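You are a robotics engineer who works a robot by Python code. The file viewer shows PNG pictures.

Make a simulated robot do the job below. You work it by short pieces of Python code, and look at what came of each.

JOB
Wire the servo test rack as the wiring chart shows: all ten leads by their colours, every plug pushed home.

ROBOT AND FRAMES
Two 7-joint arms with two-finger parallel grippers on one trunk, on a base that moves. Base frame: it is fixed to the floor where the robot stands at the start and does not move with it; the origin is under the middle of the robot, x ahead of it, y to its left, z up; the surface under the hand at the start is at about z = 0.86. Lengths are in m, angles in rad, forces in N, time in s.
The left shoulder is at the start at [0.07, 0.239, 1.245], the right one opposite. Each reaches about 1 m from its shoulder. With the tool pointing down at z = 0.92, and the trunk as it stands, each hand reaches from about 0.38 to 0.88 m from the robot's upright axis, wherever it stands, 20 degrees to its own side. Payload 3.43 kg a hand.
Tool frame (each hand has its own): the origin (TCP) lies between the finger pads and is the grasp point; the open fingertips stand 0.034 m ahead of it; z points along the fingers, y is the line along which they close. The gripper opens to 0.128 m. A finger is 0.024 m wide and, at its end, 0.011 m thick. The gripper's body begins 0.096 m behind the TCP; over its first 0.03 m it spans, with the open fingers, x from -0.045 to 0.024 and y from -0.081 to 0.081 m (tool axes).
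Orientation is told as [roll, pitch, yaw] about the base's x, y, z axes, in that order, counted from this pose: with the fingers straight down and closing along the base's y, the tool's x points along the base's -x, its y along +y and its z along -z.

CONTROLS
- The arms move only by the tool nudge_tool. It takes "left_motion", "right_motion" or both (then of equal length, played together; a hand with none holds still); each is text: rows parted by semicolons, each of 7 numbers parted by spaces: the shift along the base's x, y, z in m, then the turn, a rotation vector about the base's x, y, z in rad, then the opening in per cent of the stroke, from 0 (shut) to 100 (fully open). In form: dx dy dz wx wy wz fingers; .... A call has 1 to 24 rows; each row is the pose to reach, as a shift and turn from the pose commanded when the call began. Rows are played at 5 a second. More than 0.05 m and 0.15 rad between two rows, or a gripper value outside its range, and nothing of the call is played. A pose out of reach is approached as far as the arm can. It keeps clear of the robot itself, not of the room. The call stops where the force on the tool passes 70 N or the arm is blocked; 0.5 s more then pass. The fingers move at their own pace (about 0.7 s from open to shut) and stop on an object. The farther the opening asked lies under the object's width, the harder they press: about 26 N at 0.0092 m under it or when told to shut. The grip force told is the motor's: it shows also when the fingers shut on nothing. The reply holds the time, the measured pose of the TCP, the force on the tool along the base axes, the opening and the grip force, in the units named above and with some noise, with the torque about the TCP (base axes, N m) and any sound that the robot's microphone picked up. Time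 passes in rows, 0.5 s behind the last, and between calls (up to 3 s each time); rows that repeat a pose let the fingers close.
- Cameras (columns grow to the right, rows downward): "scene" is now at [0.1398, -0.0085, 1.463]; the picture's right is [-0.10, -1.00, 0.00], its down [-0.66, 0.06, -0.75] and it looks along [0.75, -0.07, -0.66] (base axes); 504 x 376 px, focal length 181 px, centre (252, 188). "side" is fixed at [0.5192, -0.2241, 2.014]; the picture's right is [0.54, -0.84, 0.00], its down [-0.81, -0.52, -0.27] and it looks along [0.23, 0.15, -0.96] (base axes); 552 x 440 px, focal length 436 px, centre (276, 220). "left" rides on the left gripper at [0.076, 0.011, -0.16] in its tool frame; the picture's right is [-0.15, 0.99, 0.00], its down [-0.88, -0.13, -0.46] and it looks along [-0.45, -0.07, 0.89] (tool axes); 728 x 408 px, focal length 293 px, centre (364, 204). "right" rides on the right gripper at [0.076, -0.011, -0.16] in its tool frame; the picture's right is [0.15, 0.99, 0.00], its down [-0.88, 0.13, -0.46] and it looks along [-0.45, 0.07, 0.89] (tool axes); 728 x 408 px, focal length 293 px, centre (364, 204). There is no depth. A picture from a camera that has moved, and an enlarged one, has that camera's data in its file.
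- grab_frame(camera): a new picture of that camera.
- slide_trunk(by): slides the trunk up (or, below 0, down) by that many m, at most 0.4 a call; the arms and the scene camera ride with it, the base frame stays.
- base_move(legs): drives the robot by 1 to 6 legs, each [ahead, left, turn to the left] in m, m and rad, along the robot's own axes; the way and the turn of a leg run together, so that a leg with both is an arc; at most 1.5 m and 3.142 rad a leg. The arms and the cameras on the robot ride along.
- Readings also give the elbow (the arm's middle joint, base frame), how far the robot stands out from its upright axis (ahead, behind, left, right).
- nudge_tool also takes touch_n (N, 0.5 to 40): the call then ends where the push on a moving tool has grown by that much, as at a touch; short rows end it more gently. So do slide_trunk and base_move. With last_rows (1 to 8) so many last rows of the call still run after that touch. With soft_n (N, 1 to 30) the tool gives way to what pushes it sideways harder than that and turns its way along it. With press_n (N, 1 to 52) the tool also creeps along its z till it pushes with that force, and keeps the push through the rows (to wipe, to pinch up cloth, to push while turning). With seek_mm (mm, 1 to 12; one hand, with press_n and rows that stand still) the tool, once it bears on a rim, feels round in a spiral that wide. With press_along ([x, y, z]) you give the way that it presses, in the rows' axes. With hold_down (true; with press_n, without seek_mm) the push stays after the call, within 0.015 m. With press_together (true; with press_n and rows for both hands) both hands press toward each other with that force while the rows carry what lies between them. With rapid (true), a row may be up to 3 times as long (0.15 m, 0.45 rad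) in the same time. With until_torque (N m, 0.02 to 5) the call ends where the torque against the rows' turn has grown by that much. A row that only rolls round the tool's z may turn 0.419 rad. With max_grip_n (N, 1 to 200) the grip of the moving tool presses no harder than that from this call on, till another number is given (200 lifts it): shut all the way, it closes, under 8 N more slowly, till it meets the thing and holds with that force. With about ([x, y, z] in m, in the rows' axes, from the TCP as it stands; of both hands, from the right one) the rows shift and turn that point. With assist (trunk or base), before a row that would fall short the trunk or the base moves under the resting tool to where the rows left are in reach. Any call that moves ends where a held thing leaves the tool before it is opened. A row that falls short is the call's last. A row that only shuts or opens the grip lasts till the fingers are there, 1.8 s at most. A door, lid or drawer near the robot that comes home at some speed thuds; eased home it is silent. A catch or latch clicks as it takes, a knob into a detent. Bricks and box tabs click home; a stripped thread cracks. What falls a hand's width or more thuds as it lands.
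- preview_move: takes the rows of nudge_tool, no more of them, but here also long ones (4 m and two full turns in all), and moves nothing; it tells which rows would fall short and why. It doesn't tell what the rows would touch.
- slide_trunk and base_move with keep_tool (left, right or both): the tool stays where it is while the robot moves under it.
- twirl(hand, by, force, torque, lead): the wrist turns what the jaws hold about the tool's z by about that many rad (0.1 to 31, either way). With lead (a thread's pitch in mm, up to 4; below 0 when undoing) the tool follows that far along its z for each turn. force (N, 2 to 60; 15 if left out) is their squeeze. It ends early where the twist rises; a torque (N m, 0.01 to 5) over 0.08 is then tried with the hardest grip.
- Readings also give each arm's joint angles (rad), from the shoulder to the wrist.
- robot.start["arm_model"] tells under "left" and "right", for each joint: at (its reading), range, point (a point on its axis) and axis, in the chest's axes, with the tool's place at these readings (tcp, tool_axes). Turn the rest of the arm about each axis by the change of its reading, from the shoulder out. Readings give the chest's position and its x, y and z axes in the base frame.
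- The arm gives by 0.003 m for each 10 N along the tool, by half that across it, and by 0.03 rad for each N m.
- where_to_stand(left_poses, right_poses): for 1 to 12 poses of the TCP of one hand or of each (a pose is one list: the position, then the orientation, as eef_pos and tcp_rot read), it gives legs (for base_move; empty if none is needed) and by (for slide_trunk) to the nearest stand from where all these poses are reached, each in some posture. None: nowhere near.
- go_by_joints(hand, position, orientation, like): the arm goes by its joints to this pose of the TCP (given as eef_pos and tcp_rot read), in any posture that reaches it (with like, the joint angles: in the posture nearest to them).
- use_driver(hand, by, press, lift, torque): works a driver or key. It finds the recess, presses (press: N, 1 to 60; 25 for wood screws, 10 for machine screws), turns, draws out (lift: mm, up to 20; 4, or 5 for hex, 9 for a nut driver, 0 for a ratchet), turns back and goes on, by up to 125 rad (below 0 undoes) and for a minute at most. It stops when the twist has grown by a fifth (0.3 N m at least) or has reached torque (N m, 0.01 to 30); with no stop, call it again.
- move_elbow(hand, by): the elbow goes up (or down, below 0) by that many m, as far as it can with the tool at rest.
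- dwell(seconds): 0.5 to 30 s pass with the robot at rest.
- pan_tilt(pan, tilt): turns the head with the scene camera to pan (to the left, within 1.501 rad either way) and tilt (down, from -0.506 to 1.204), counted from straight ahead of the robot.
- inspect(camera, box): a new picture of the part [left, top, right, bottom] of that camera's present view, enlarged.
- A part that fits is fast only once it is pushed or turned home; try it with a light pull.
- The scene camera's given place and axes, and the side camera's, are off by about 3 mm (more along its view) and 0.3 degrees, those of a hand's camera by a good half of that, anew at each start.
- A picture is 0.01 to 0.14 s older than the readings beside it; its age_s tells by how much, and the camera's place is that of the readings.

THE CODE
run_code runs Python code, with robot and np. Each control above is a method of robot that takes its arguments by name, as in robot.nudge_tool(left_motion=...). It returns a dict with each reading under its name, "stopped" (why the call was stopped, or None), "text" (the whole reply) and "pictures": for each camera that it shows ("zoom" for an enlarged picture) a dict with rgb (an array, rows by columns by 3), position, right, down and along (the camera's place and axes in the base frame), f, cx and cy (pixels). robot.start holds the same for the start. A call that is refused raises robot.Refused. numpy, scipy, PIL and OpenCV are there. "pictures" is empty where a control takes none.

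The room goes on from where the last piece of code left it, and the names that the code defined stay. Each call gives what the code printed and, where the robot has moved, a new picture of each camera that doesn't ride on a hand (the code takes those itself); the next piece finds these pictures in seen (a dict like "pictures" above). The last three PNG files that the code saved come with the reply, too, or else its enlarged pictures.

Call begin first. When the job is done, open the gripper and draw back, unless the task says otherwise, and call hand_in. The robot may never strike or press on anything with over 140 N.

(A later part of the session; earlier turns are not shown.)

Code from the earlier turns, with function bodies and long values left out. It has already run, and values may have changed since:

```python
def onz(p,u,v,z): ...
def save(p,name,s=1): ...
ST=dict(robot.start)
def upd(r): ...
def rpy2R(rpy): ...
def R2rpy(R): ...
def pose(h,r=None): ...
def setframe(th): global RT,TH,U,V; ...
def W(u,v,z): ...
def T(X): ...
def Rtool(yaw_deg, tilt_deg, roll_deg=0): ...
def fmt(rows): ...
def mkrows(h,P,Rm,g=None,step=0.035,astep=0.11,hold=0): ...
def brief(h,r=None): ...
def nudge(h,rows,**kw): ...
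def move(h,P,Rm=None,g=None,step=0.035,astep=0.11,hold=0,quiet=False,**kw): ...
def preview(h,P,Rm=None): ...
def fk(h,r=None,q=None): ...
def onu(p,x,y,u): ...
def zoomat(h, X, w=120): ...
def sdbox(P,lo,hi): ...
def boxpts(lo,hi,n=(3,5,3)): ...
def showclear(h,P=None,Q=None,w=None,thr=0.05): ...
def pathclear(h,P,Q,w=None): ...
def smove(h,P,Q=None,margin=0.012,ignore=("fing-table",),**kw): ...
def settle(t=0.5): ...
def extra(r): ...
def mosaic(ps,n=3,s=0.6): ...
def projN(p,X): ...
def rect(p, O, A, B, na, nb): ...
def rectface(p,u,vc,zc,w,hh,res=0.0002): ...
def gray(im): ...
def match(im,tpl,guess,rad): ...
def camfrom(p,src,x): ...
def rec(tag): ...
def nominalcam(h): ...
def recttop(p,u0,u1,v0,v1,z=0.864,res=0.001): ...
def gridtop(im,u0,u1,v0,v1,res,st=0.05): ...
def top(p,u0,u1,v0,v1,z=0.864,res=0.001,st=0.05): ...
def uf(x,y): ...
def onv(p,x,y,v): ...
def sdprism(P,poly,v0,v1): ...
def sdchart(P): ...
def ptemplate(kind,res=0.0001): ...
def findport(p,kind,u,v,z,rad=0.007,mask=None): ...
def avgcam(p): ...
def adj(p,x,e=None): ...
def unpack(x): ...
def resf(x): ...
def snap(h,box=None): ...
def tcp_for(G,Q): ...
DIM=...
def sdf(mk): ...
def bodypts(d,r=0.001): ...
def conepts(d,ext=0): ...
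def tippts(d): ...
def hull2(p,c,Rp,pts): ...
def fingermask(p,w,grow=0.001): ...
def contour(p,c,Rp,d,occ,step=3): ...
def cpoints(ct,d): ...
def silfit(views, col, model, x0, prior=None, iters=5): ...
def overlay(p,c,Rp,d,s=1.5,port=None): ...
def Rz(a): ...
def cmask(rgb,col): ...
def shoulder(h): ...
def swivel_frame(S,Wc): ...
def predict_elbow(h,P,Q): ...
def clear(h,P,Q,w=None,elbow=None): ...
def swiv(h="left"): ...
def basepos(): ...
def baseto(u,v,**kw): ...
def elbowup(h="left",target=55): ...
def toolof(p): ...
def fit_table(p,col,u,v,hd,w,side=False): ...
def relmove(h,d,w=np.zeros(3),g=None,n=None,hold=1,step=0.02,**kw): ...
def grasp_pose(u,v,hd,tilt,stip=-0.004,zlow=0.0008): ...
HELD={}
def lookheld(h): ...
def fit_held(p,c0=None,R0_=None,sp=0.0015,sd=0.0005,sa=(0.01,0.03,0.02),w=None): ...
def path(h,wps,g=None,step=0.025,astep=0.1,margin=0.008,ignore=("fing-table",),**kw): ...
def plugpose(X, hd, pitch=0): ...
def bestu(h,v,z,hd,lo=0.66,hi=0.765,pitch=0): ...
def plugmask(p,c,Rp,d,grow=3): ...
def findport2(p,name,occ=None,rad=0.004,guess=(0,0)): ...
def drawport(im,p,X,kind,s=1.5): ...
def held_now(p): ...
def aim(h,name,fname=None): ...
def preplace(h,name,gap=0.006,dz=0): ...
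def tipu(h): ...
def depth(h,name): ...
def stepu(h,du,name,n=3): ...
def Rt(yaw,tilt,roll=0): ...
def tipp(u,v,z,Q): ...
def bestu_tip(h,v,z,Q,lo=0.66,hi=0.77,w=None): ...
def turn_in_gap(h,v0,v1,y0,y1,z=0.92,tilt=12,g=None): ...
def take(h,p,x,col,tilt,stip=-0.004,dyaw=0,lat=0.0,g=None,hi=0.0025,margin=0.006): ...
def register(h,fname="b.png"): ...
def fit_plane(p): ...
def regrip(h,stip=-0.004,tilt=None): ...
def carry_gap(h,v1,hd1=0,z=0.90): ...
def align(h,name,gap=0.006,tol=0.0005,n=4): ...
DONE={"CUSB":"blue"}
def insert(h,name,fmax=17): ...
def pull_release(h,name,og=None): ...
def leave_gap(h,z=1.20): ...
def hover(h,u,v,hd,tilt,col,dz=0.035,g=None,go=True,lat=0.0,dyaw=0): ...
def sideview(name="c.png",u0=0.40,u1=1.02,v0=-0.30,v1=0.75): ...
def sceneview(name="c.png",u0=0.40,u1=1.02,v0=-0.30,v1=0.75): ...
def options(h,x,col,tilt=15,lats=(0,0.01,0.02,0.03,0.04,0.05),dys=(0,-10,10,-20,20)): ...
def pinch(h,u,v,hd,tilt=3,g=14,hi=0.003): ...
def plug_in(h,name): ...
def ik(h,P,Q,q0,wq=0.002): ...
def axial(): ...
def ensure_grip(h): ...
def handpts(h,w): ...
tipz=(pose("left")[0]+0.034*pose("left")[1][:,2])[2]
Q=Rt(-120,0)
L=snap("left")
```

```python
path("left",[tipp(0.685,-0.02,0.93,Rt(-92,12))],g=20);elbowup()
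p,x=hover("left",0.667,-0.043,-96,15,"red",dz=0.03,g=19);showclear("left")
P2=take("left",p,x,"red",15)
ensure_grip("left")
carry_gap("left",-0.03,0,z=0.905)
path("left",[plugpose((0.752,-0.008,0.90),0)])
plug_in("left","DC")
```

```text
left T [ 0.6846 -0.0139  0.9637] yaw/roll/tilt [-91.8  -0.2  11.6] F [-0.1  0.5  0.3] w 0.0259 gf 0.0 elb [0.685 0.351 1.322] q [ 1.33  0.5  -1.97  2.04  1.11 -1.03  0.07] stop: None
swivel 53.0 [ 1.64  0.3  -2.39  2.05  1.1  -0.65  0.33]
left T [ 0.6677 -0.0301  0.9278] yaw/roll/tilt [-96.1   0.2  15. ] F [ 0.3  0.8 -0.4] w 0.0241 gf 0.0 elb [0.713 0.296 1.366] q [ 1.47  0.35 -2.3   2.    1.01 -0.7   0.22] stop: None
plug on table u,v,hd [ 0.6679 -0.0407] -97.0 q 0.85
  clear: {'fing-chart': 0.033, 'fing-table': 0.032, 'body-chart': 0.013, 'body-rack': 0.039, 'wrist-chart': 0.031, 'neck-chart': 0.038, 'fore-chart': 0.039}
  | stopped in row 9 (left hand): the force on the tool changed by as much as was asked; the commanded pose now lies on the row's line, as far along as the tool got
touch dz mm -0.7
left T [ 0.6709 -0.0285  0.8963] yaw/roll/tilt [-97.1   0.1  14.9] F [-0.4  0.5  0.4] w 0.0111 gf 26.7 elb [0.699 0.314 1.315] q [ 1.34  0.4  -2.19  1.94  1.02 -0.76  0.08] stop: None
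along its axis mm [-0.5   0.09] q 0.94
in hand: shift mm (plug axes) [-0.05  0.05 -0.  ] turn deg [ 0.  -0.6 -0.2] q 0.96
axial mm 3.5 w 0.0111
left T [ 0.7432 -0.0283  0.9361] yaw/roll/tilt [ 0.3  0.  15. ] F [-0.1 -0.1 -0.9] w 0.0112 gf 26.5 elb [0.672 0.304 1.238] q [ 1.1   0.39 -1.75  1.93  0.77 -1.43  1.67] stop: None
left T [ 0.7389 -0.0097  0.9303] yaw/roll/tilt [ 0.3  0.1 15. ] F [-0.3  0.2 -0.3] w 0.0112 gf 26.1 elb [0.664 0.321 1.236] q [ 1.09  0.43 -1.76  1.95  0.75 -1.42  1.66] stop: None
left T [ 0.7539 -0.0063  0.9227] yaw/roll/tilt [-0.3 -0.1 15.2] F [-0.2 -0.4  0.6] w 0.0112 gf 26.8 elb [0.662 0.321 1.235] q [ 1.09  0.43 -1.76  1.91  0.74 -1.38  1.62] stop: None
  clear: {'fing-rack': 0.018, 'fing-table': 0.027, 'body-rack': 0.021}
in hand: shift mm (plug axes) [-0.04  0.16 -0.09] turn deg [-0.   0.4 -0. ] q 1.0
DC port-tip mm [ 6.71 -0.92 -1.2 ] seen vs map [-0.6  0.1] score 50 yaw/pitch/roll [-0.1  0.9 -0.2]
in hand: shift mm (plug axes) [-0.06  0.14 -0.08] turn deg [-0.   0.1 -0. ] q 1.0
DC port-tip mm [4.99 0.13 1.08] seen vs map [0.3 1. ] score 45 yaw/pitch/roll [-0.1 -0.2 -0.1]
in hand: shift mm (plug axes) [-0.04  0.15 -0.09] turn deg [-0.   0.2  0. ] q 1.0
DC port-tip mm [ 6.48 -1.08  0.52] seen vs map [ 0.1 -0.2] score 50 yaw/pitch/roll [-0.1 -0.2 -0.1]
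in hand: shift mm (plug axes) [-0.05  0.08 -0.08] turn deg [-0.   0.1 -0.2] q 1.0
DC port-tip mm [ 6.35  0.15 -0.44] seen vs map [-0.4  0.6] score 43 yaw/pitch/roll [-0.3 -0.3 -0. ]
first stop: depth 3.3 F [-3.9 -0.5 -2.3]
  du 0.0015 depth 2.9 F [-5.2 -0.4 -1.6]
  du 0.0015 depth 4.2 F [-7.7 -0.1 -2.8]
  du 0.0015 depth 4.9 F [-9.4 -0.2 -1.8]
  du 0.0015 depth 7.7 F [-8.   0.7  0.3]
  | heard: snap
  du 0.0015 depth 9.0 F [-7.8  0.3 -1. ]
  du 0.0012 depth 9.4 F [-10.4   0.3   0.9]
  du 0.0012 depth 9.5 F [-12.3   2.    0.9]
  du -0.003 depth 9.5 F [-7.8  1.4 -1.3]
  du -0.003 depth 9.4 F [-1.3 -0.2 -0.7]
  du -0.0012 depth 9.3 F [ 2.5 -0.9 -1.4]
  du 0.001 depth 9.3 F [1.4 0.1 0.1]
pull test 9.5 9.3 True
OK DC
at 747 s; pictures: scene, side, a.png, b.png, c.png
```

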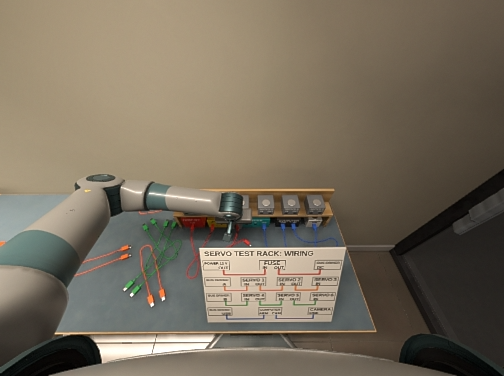

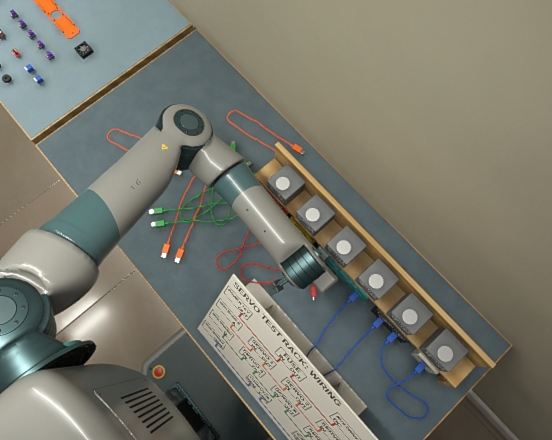

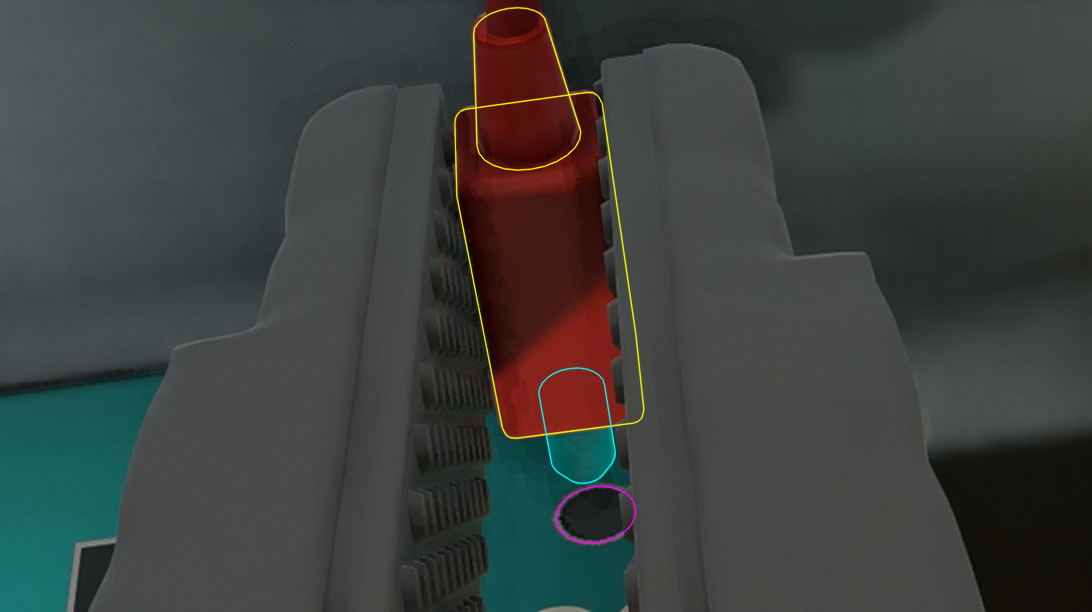

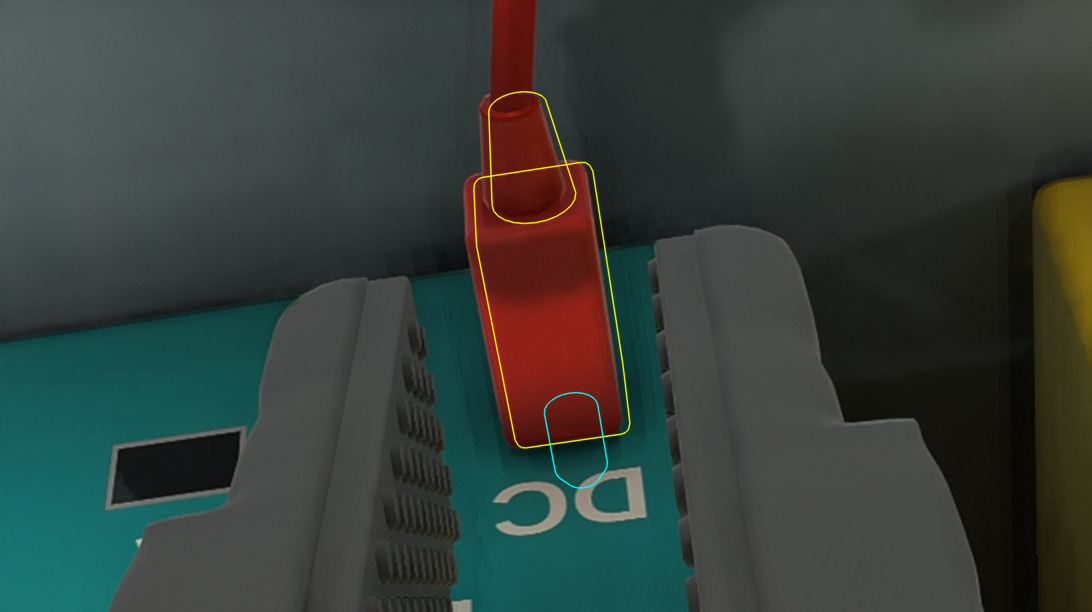

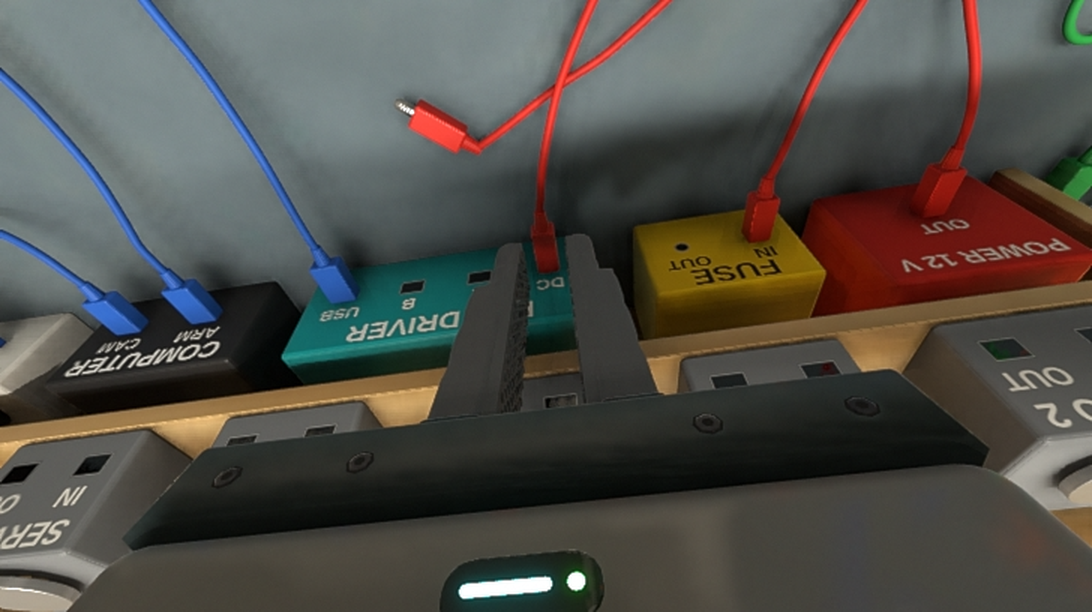

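```python
L=snap("left");X=T(onz(L,437/1.5,127/1.5,0.866));print(X)
p=zoomat("left",W(*X),130);x,q,M=fit_table(p,"red",X[0],X[1],-130,0.018);save(overlay(p,*M),"a.png")
path("left",[tipp(0.755,-0.015,0.935,Rt(0,12))],g=25);elbowup()
turn_in_gap("left",-0.015,-0.045,0,-95,z=0.925);settle();elbowup();showclear("left")
p=zoomat("left",W(*X),140);x,q,M=fit_table(p,"red",x[0],x[1],np.degrees(x[2]),0.032);save(overlay(p,*M),"a.png")
options("left",x,"red",lats=(0,-0.015,-0.025,-0.035),dys=(0,15,25,35))
save(snap("left"),"c.png",1.5)
```

```text
[ 0.7162 -0.0526  0.866 ]
plug on table u,v,hd [ 0.7162 -0.0519] -130.8 q 0.93
left T [ 0.7482 -0.015   0.967 ] yaw/roll/tilt [ 0.2 -0.1 11.9] F [ 0.1 -0.2 -0.3] w 0.0317 gf 0.1 elb [0.677 0.32  1.259] q [ 1.15  0.43 -1.71  1.96  0.88 -1.44  1.63] stop: None
swivel 54.6 [ 1.62  0.2  -2.35  1.96  1.02 -0.92  2.02]
left T [ 0.6932 -0.0392  0.9578] yaw/roll/tilt [-94.6  -0.1  11.7] F [-0.4  0.1  0.3] w 0.0317 gf 0.0 elb [0.719 0.289 1.378] q [ 1.5   0.34 -2.21  1.98  1.17 -0.8   0.14] stop: None
swivel 54.8 [ 1.6   0.26 -2.35  1.98  1.18 -0.66  0.22]
  clear: {'body-chart': 0.024, 'body-rack': 0.019}
plug on table u,v,hd [ 0.7164 -0.0496] -130.6 q 0.97
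0 ['0.000:body-rack -0.025', '-0.015:cam-rack -0.023', '-0.025:cam-rack -0.023', '-0.035:cam-rack -0.023']
15 ['0.000:body-rack -0.025', '-0.015:body-rack -0.015', '-0.025:body-rack -0.006', '-0.035:body-rack 0.003']
25 ['0.000:body-rack -0.021', '-0.015:body-rack -0.007', '-0.025:body-rack 0.003', '-0.035:fing-chart 0.003']
35 ['0.000:body-rack -0.011', '-0.015:body-rack 0.004', '-0.025:body-rack 0.014', '-0.035:fing-chart -0.001']
at 757 s; pictures: scene, side, a.png, c.png
```

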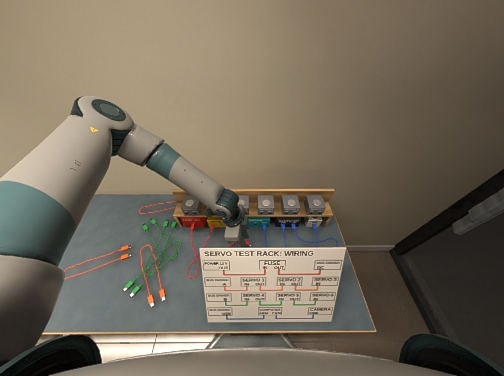

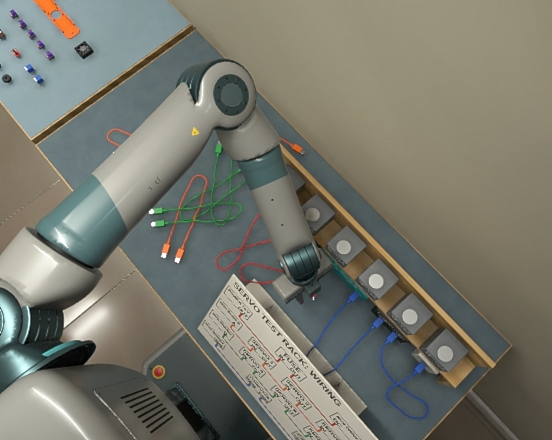

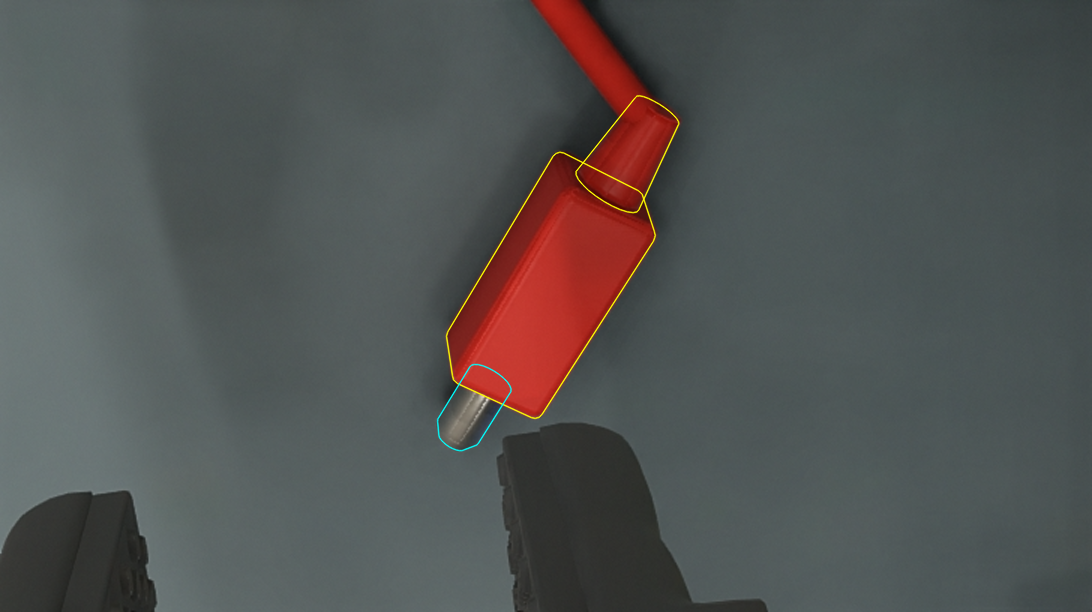

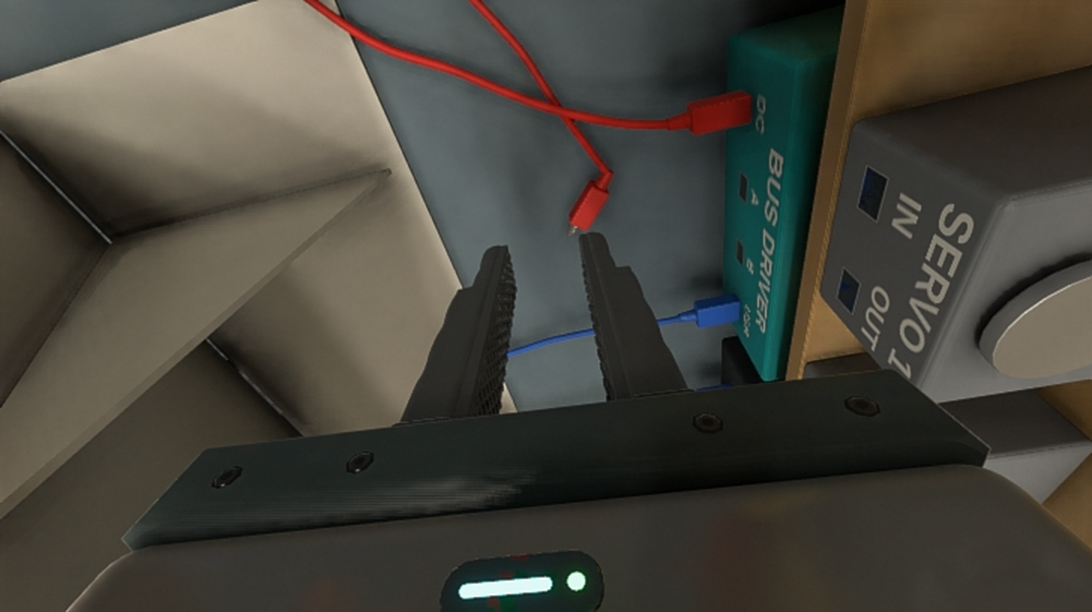

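```python
P2=take("left",p,x,"red",15,dyaw=42,lat=-0.019,g=67)
ensure_grip("left")
P,Q=pose("left");c=T(P+Q@HELD["c"])
carry_gap("left",c[1]+0.02,0,z=0.91)
path("left",[plugpose((0.745,0.067,0.915),0),plugpose((0.75,0.067,0.895),0)])
plug_in("left","FOUT")
```

```text
| stopped in row 10 (left hand): the force on the tool changed by as much as was asked; the commanded pose now lies on the row's line, as far along as the tool got
touch dz mm 0.5
left T [ 0.6964 -0.0381  0.8976] yaw/roll/tilt [-88.6   0.3  14.9] F [ 0.5 -0.7 -0.5] w 0.0109 gf 26.0 elb [0.704 0.302 1.318] q [ 1.35  0.37 -2.18  1.88  1.02 -0.75  0.22] stop: None
along its axis mm [3.18 0.01] q 0.08
in hand: shift mm (plug axes) [-0.03 -0.11 -0.01] turn deg [ 0.  -0.1 -0.2] q 0.1
axial mm 7.2 w 0.0109
left T [ 0.7434 -0.0349  0.9417] yaw/roll/tilt [-0.   0.  15.1] F [0.  0.  0.1] w 0.011 gf 26.1 elb [0.678 0.294 1.244] q [ 1.13  0.37 -1.78  1.93  0.78 -1.42  1.7 ] stop: None
left T [0.7334 0.068  0.9259] yaw/roll/tilt [-0.1  0.  15.1] F [ 0.6  0.1 -0.5] w 0.011 gf 26.1 elb [0.638 0.387 1.258] q [ 1.12  0.61 -1.83  2.03  0.71 -1.32  1.63] stop: None
left T [0.7474 0.0671 0.9202] yaw/roll/tilt [ 0.2  0.2 15.1] F [-2.6  2.5  0.9] w 0.0109 gf 26.0 elb [0.639 0.386 1.26 ] q [ 1.12  0.59 -1.82  1.98  0.73 -1.29  1.6 ] stop: None
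  clear: {'fing-rack': 0.025, 'fing-table': 0.024, 'body-rack': 0.027}
in hand: shift mm (plug axes) [-0.6  -1.48 -0.37] turn deg [-0.  -0.2  0.2] q 0.36
FOUT port-tip mm [8.98 0.98 0.5 ] seen vs map [0.1 0.4] score 28 yaw/pitch/roll [ 0.6 -0.2  0.2]
in hand: shift mm (plug axes) [-1.15 -1.74 -0.77] turn deg [-0.  -0.5  0.2] q 0.28
FOUT port-tip mm [8.38 1.16 0.4 ] seen vs map [-0.9 -0.2] score 18 yaw/pitch/roll [ 0.4 -0.2  0.1]
Traceback (most recent call last):
  File "code76", line 7, in <module>
    plug_in("left","FOUT")
    ~~~~~~~^^^^^^^^^^^^^^^
  File "code49", line 8, in plug_in
    e=align(h,name,tol=0.0007)
  File "code40", line 18, in align
    if f["s"]<18: raise RuntimeError("port not seen")
                  ^^^^^^^^^^^^^^^^^^^^^^^^^^^^^^^^^^^
RuntimeError: port not seen
at 774 s; pictures: scene, side, b.png, a.png
```

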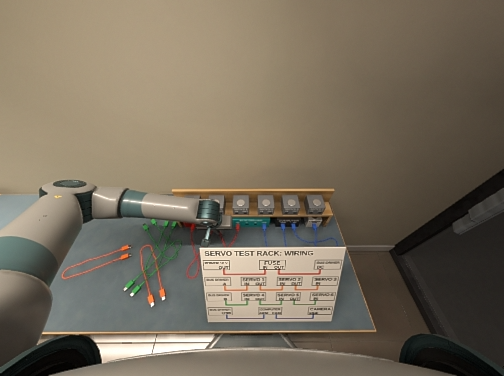

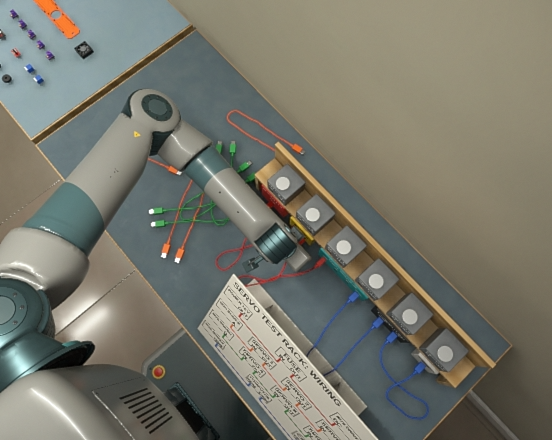

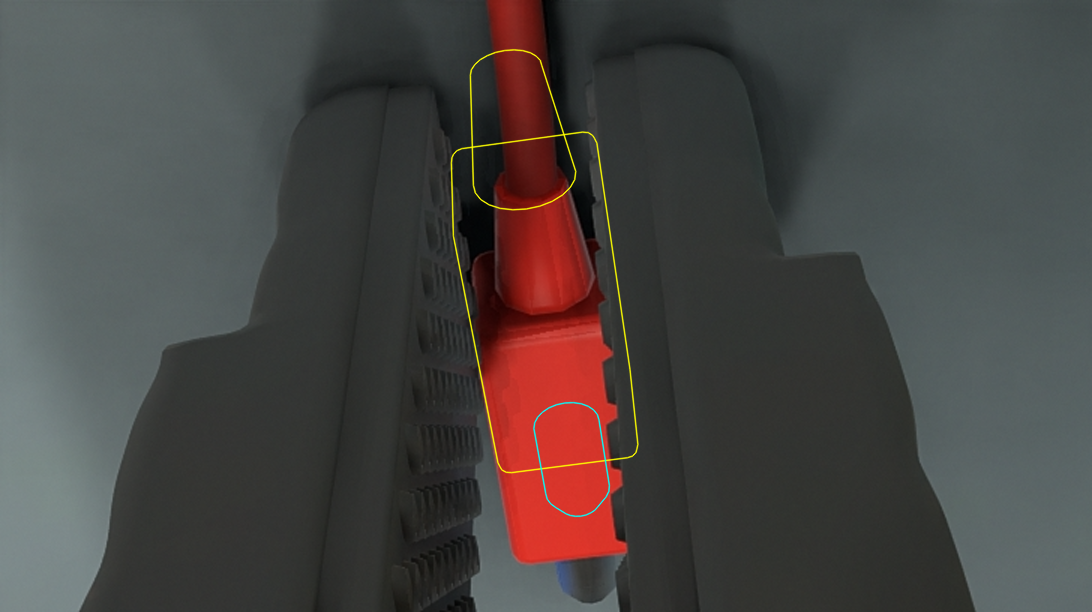

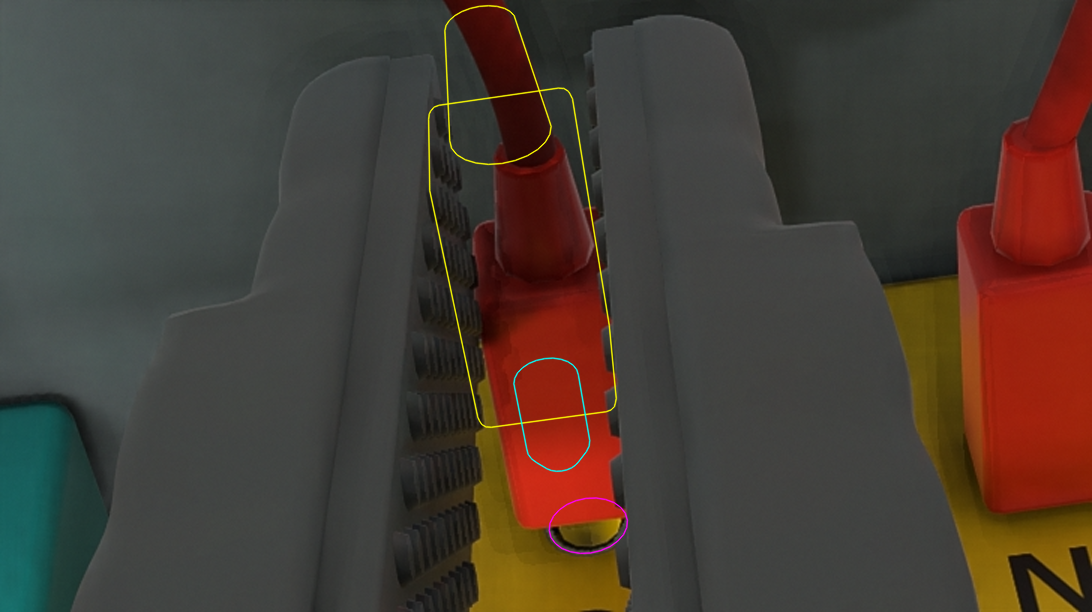

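```python
def fit_plane(p):
    c0=HELD["c"];R0_=HELD["R"];Pc,Qc=toolof(p);d=DIM[HELD["col"]];best=None
    def mdl(x,k): return Pc+Qc@(c0+R0_[:,0]*x[0]+R0_[:,1]*x[1]),Qc@R0_,d
    for s0 in(0,-0.004,0.004,-0.008,0.008,-0.012,0.012,-0.016,0.016):
        try: x,q=silfit([(p,ST[p["hand"]+"_gripper_width"])],HELD["col"],mdl,[s0,0],prior=lambda x:np.array([x[0]/0.01,x[1]/0.0002])*3,iters=6)
        except Exception as e: continue
        if best is None or q>best[1]+0.02: best=(x,q)
        if q>0.8: break
    x,q=best;print("along its axis mm",np.round(x*1000,2),"q",round(q,2));HELD["q"]=q
    return c0+R0_[:,0]*x[0],R0_,mdl(x,0)
def ensure_grip(h):
    print("axial mm",round(axial()*1000,1),"w",ST[h+"_gripper_width"]);assert HELD["q"]>0.6
    if not(0.0015<axial()<0.0075): regrip(h);print("axial mm",round(axial()*1000,1))
    assert HELD["q"]>0.6 and 0.001<axial()<0.008 and abs(ST[h+"_gripper_width"]-(DIM[HELD["col"]]["W"]-0.0006))<0.0012
HELD["c"]=HELD["c"]+HELD["R"][:,0]*0.011
settle();register("left","a.png");print(axial(),depth("left","FOUT"));brief("left")
```

```text
along its axis mm [-0.75  0.09] q 0.71
in hand: shift mm (plug axes) [0.1  0.13 0.01] turn deg [ 0.   0.8 -0.2] q 0.75
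0.017431360502038733 3.2
left T [0.7493 0.0668 0.9203] yaw/roll/tilt [ 0.   0.2 14.7] F [-7.2  1.7  0.1] w 0.0109 gf 26.0 elb [0.641 0.384 1.26 ] q [ 1.13  0.59 -1.83  1.98  0.74 -1.28  1.6 ] stop: None
at 774 s; pictures: scene, side, a.png
```

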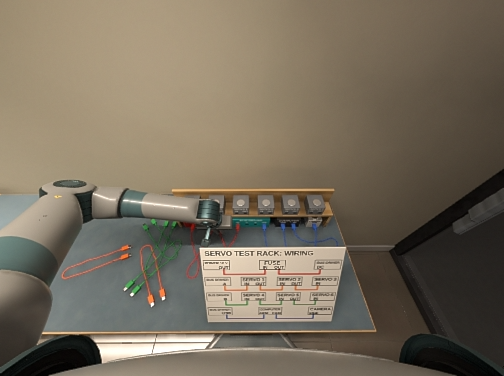

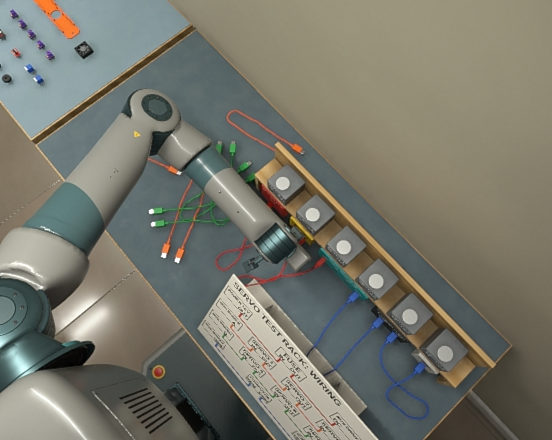

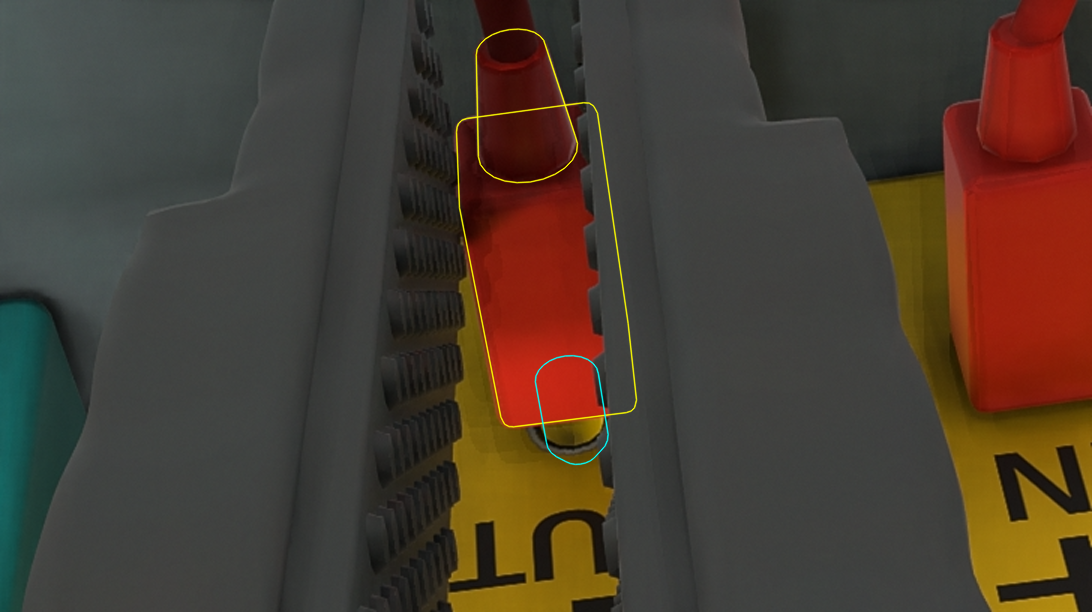

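```python
def push_home(h,name,fmax=17):
    snapd=False
    for i in range(10):
        r,F=stepu(h,0.0015,name);snapd="snap" in r["text"]
        if snapd or F[0]<-fmax: break
    if not snapd: print("NO SNAP");return False
    for i in range(4):
        r,F=stepu(h,0.0012,name)
        if F[0]<-10.5: break
    return True
ok=push_home("left","FOUT") and pull_release("left","FOUT");print(ok)
save(snap("left"),"c.png",1.5);print(DONE)
```

```text
du 0.0015 depth 4.1 F [-7.4  0.6  1.1]
  du 0.0015 depth 5.1 F [-8.9  0.9  1.3]
  du 0.0015 depth 5.9 F [-7.3  0.9  1. ]
  | heard: snap
  du 0.0015 depth 9.4 F [-7.9  0.2  0.8]
  du 0.0012 depth 9.2 F [-9.6  0.2  1.9]
  du 0.0012 depth 9.3 F [-12.3   0.3   2.1]
  du -0.003 depth 9.2 F [-8.7  0.5  1.1]
  du -0.003 depth 9.3 F [-1.   1.  -1.2]
  du -0.0012 depth 9.3 F [ 2.3 -2.8 -1.8]
  du 0.001 depth 9.3 F [ 0.6 -0.9 -0.4]
pull test 9.3 9.3 True
True
{'CUSB': 'blue', 'CAM': 'blue', 'PWR': 'red', 'FIN': 'red', 'ARM': 'blue', 'USB': 'blue', 'DC': 'red', 'FOUT': 'red'}
at 784 s; pictures: scene, side, b.png, c.png
```

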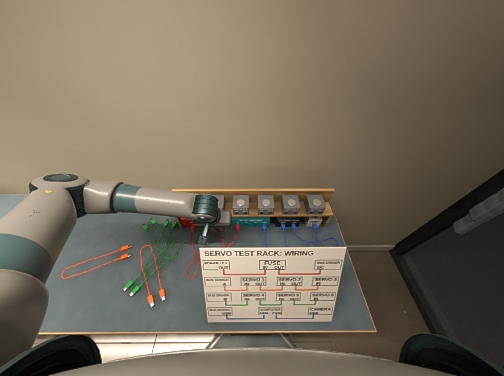

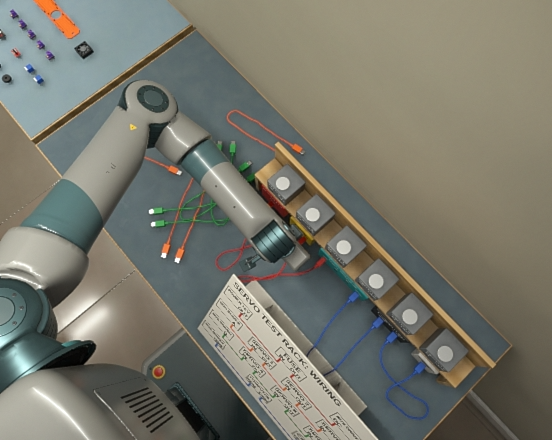

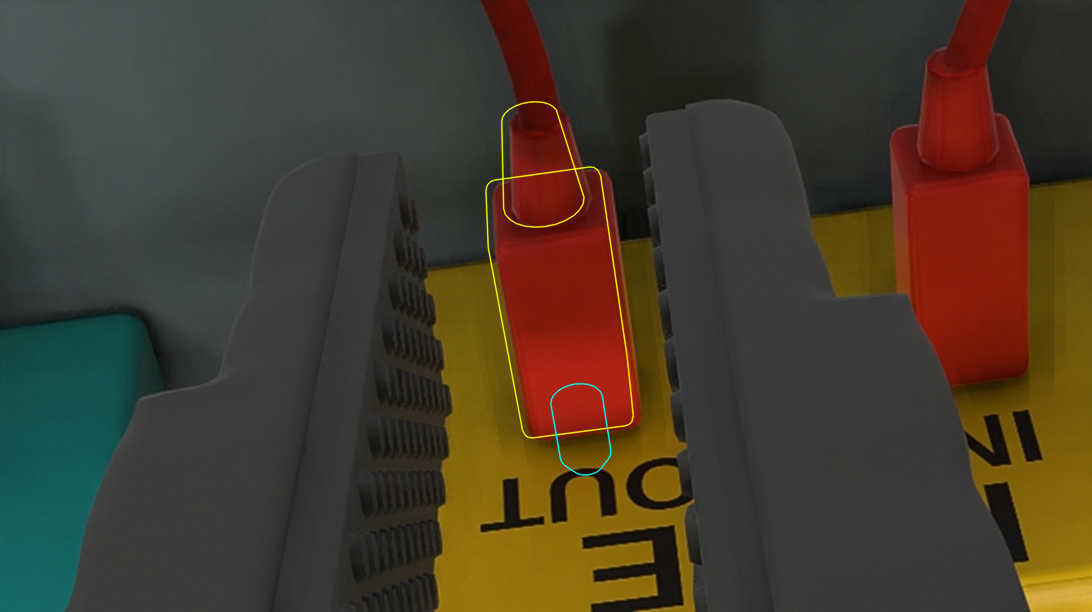

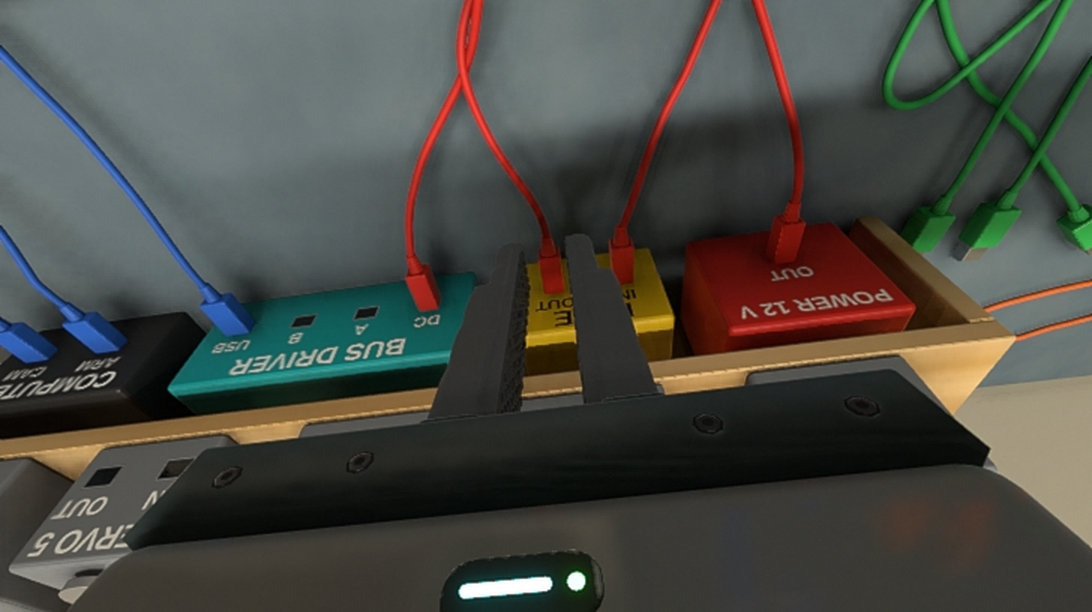

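```python
path("left",[tipp(0.745,0.10,0.96,Rt(0,10)),tipp(0.72,0.26,1.0,Rt(0,5)),tipp(0.70,0.30,1.16,Rt(0,0))],g=100)
baseto(0.10,-0.10)
path("left",[tipp(0.72,0.28,1.06,Rt(0,0))]);elbowup();settle()
L=snap("left");save(top(L,0.42,0.86,-0.05,0.56,0.864,0.0005,0.05),"a.png")
Z=zoomat("left",W(0.68,0.32,0.864),240);save(top(Z,0.56,0.80,0.20,0.44,0.866,0.00025,0.05),"b.png")
```

```text
left T [0.6993 0.3013 1.1939] yaw/roll/tilt [0.  0.  0.1] F [ 0.6 -0.2  0.7] w 0.128 gf 0.1 elb [0.481 0.562 1.437] q [ 1.64  1.23 -1.64  2.21  1.58 -1.55  0.98] stop: None
base (array([ 0.0964, -0.1005]), np.float64(-0.0014739659408789518)) None
left T [0.7181 0.2797 1.0933] yaw/roll/tilt [-0.1  0.  -0.2] F [-0.4 -0.   0.7] w 0.128 gf 0.1 elb [0.439 0.468 1.398] q [ 1.46  0.95 -1.66  1.63  1.49 -1.39  0.7 ] stop: None
swivel 55.5 [ 1.91  0.8  -2.4   1.64  1.81 -0.99  0.66]
at 796 s; pictures: scene, side, a.png, b.png
```

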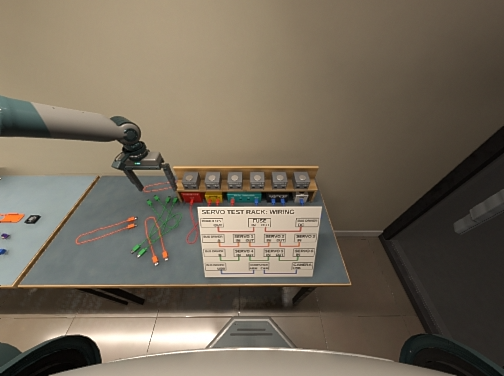

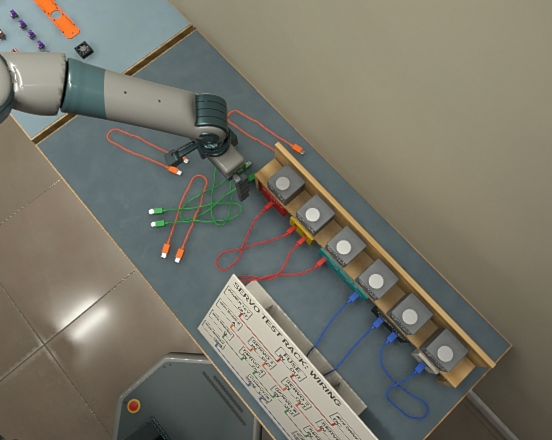

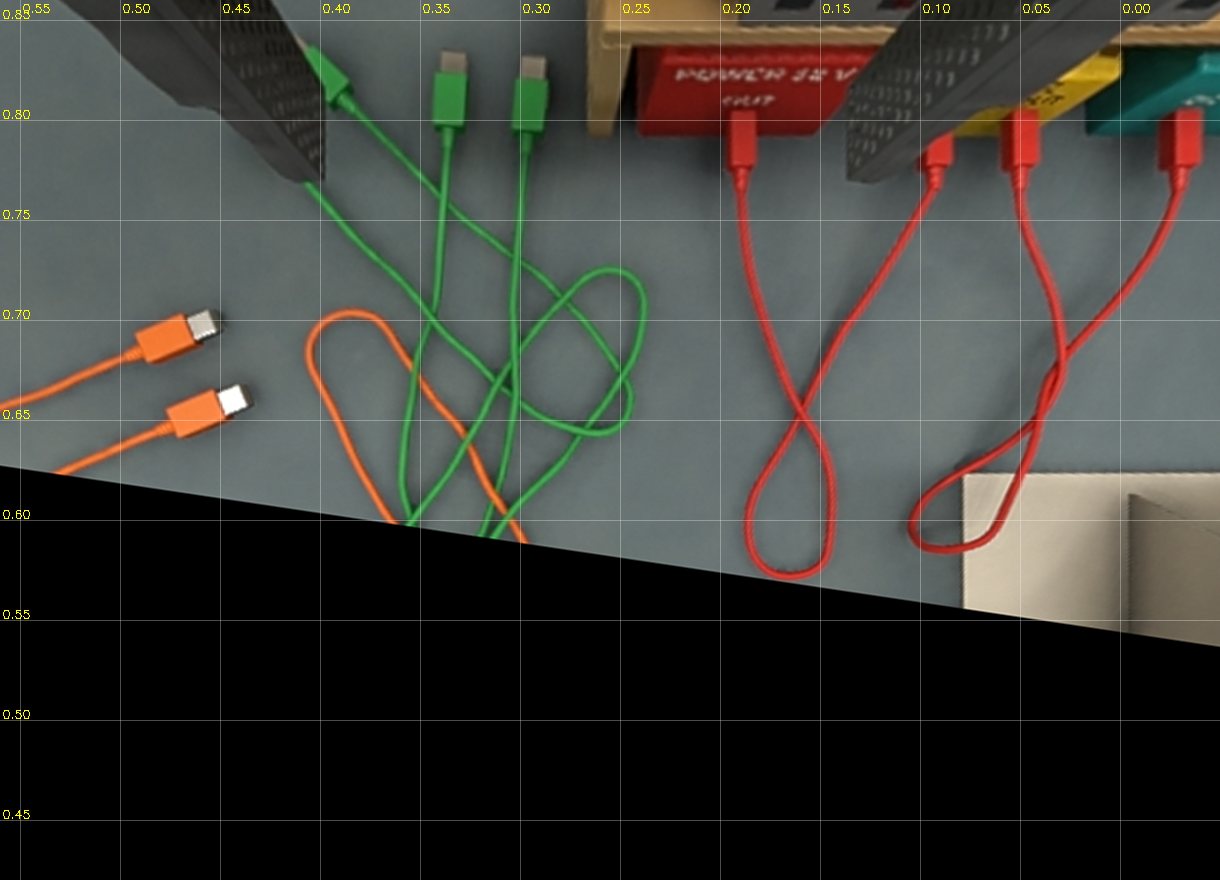

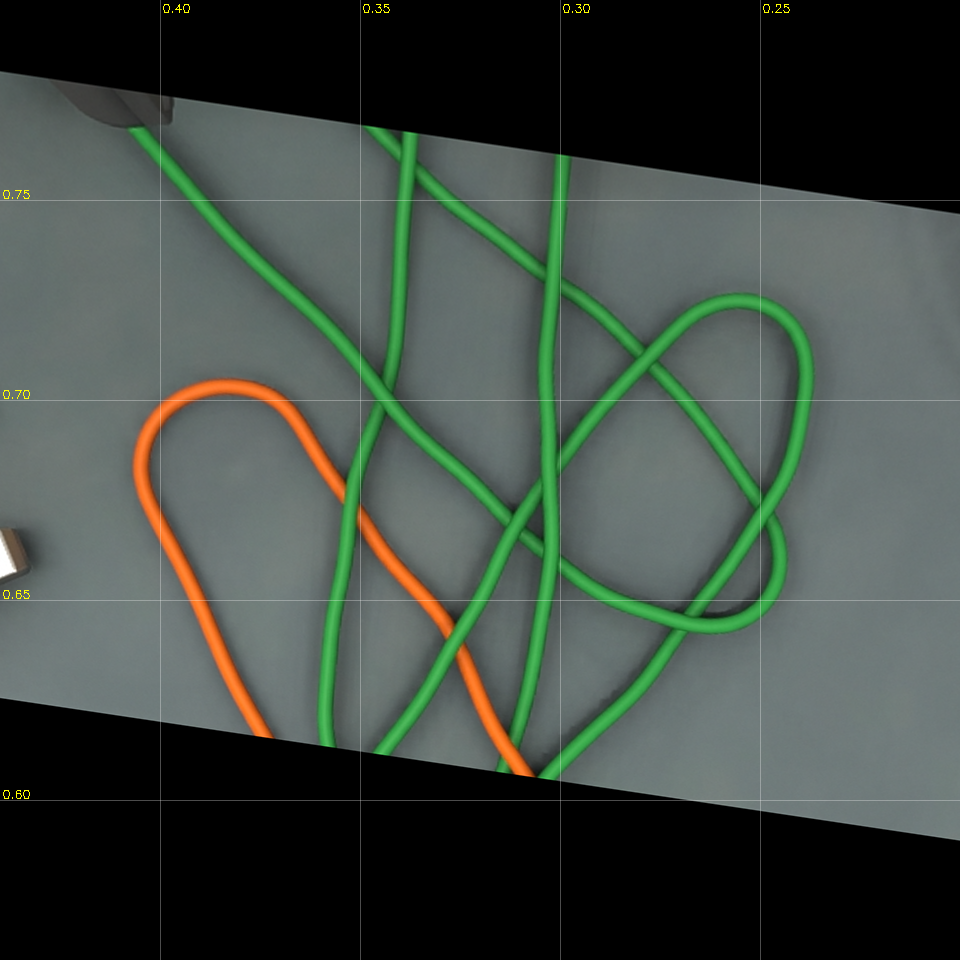

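```python
path("left",[tipp(0.60,0.28,1.16,Rt(-45,0))])
baseto(0.10,0.05)
path("left",[tipp(0.57,0.39,1.02,Rt(-120,5))],g=25);elbowup()
path("left",[tipp(0.555,0.39,0.92,Rt(-150,15))]);settle()
Pa=zoomat("left",W(0.54,0.39,0.866),140)
path("left",[tipp(0.552,0.395,0.905,Rt(-213,15))]);settle()
Pb=zoomat("left",W(0.545,0.395,0.866),140)
DIM["green"]=dict(L=.0255,W=.0157,H=.0126,tl=.009,tw=.012,th=.008,kind="sv",r0=.004,r1=.0027)
def mdl(x,k):
    d=dict(DIM["green"],L=x[3],W=x[4],H=x[5],r0=x[9],r1=x[10]);return W(x[0],x[1],0.86+x[5]/2-0.0003)+(k-0.5)*W(*x[6:9]),RT@Rz(x[2]),d
x,q=silfit([(Pa,0.032),(Pb,0.032)],"green",mdl,[0.548,0.397,np.radians(147),.0255,.0157,.0126,0,0,0,.004,.0027],prior=lambda x:x[6:9]/0.001,iters=7)
print(x,np.degrees(x[2]),q)
save(overlay(Pa,*mdl(x,0)),"a.png");save(overlay(Pb,*mdl(x,1)),"b.png")
```

```text
left T [0.5993 0.2824 1.1936] yaw/roll/tilt [-45.    0.2   0.3] F [ 0.2 -0.  -0.1] w 0.128 gf 0.1 elb [0.357 0.517 1.493] q [ 2.    1.14 -2.1   2.08  1.66 -1.36  0.09] stop: None
base (array([0.096 , 0.0501]), np.float64(0.0015260340591210508)) None
left T [0.5725 0.3906 1.0533] yaw/roll/tilt [-119.7    0.     4.8] F [ 0.1  0.1 -0.5] w 0.0324 gf 0.2 elb [0.402 0.653 1.445] q [ 1.74  1.06 -2.21  2.09  1.48 -1.07 -1.08] stop: None
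swivel 57.6 [ 1.92  0.97 -2.47  2.09  1.52 -0.9  -1.06]
left T [0.563  0.3946 0.9534] yaw/roll/tilt [-150.5    0.1   15.3] F [-0.6 -0.6  0.2] w 0.0324 gf 0.0 elb [0.429 0.626 1.379] q [ 1.45  0.98 -2.11  1.82  1.62 -1.02 -1.85] stop: None
left T [0.5591 0.3899 0.9387] yaw/roll/tilt [147.2   0.1  15. ] F [0.1 1.1 0.1] w 0.0324 gf 0.1 elb [0.472 0.589 1.373] q [ 1.46  0.84 -2.17  1.87  1.4  -1.17 -2.64] stop: None
[ 0.5496  0.3936  2.5095  0.0257  0.0159  0.0125  0.0001 -0.0007  0.      0.004   0.0026] 143.7851480174037 0.9659685863874345
at 810 s; pictures: scene, side, a.png, b.png
```

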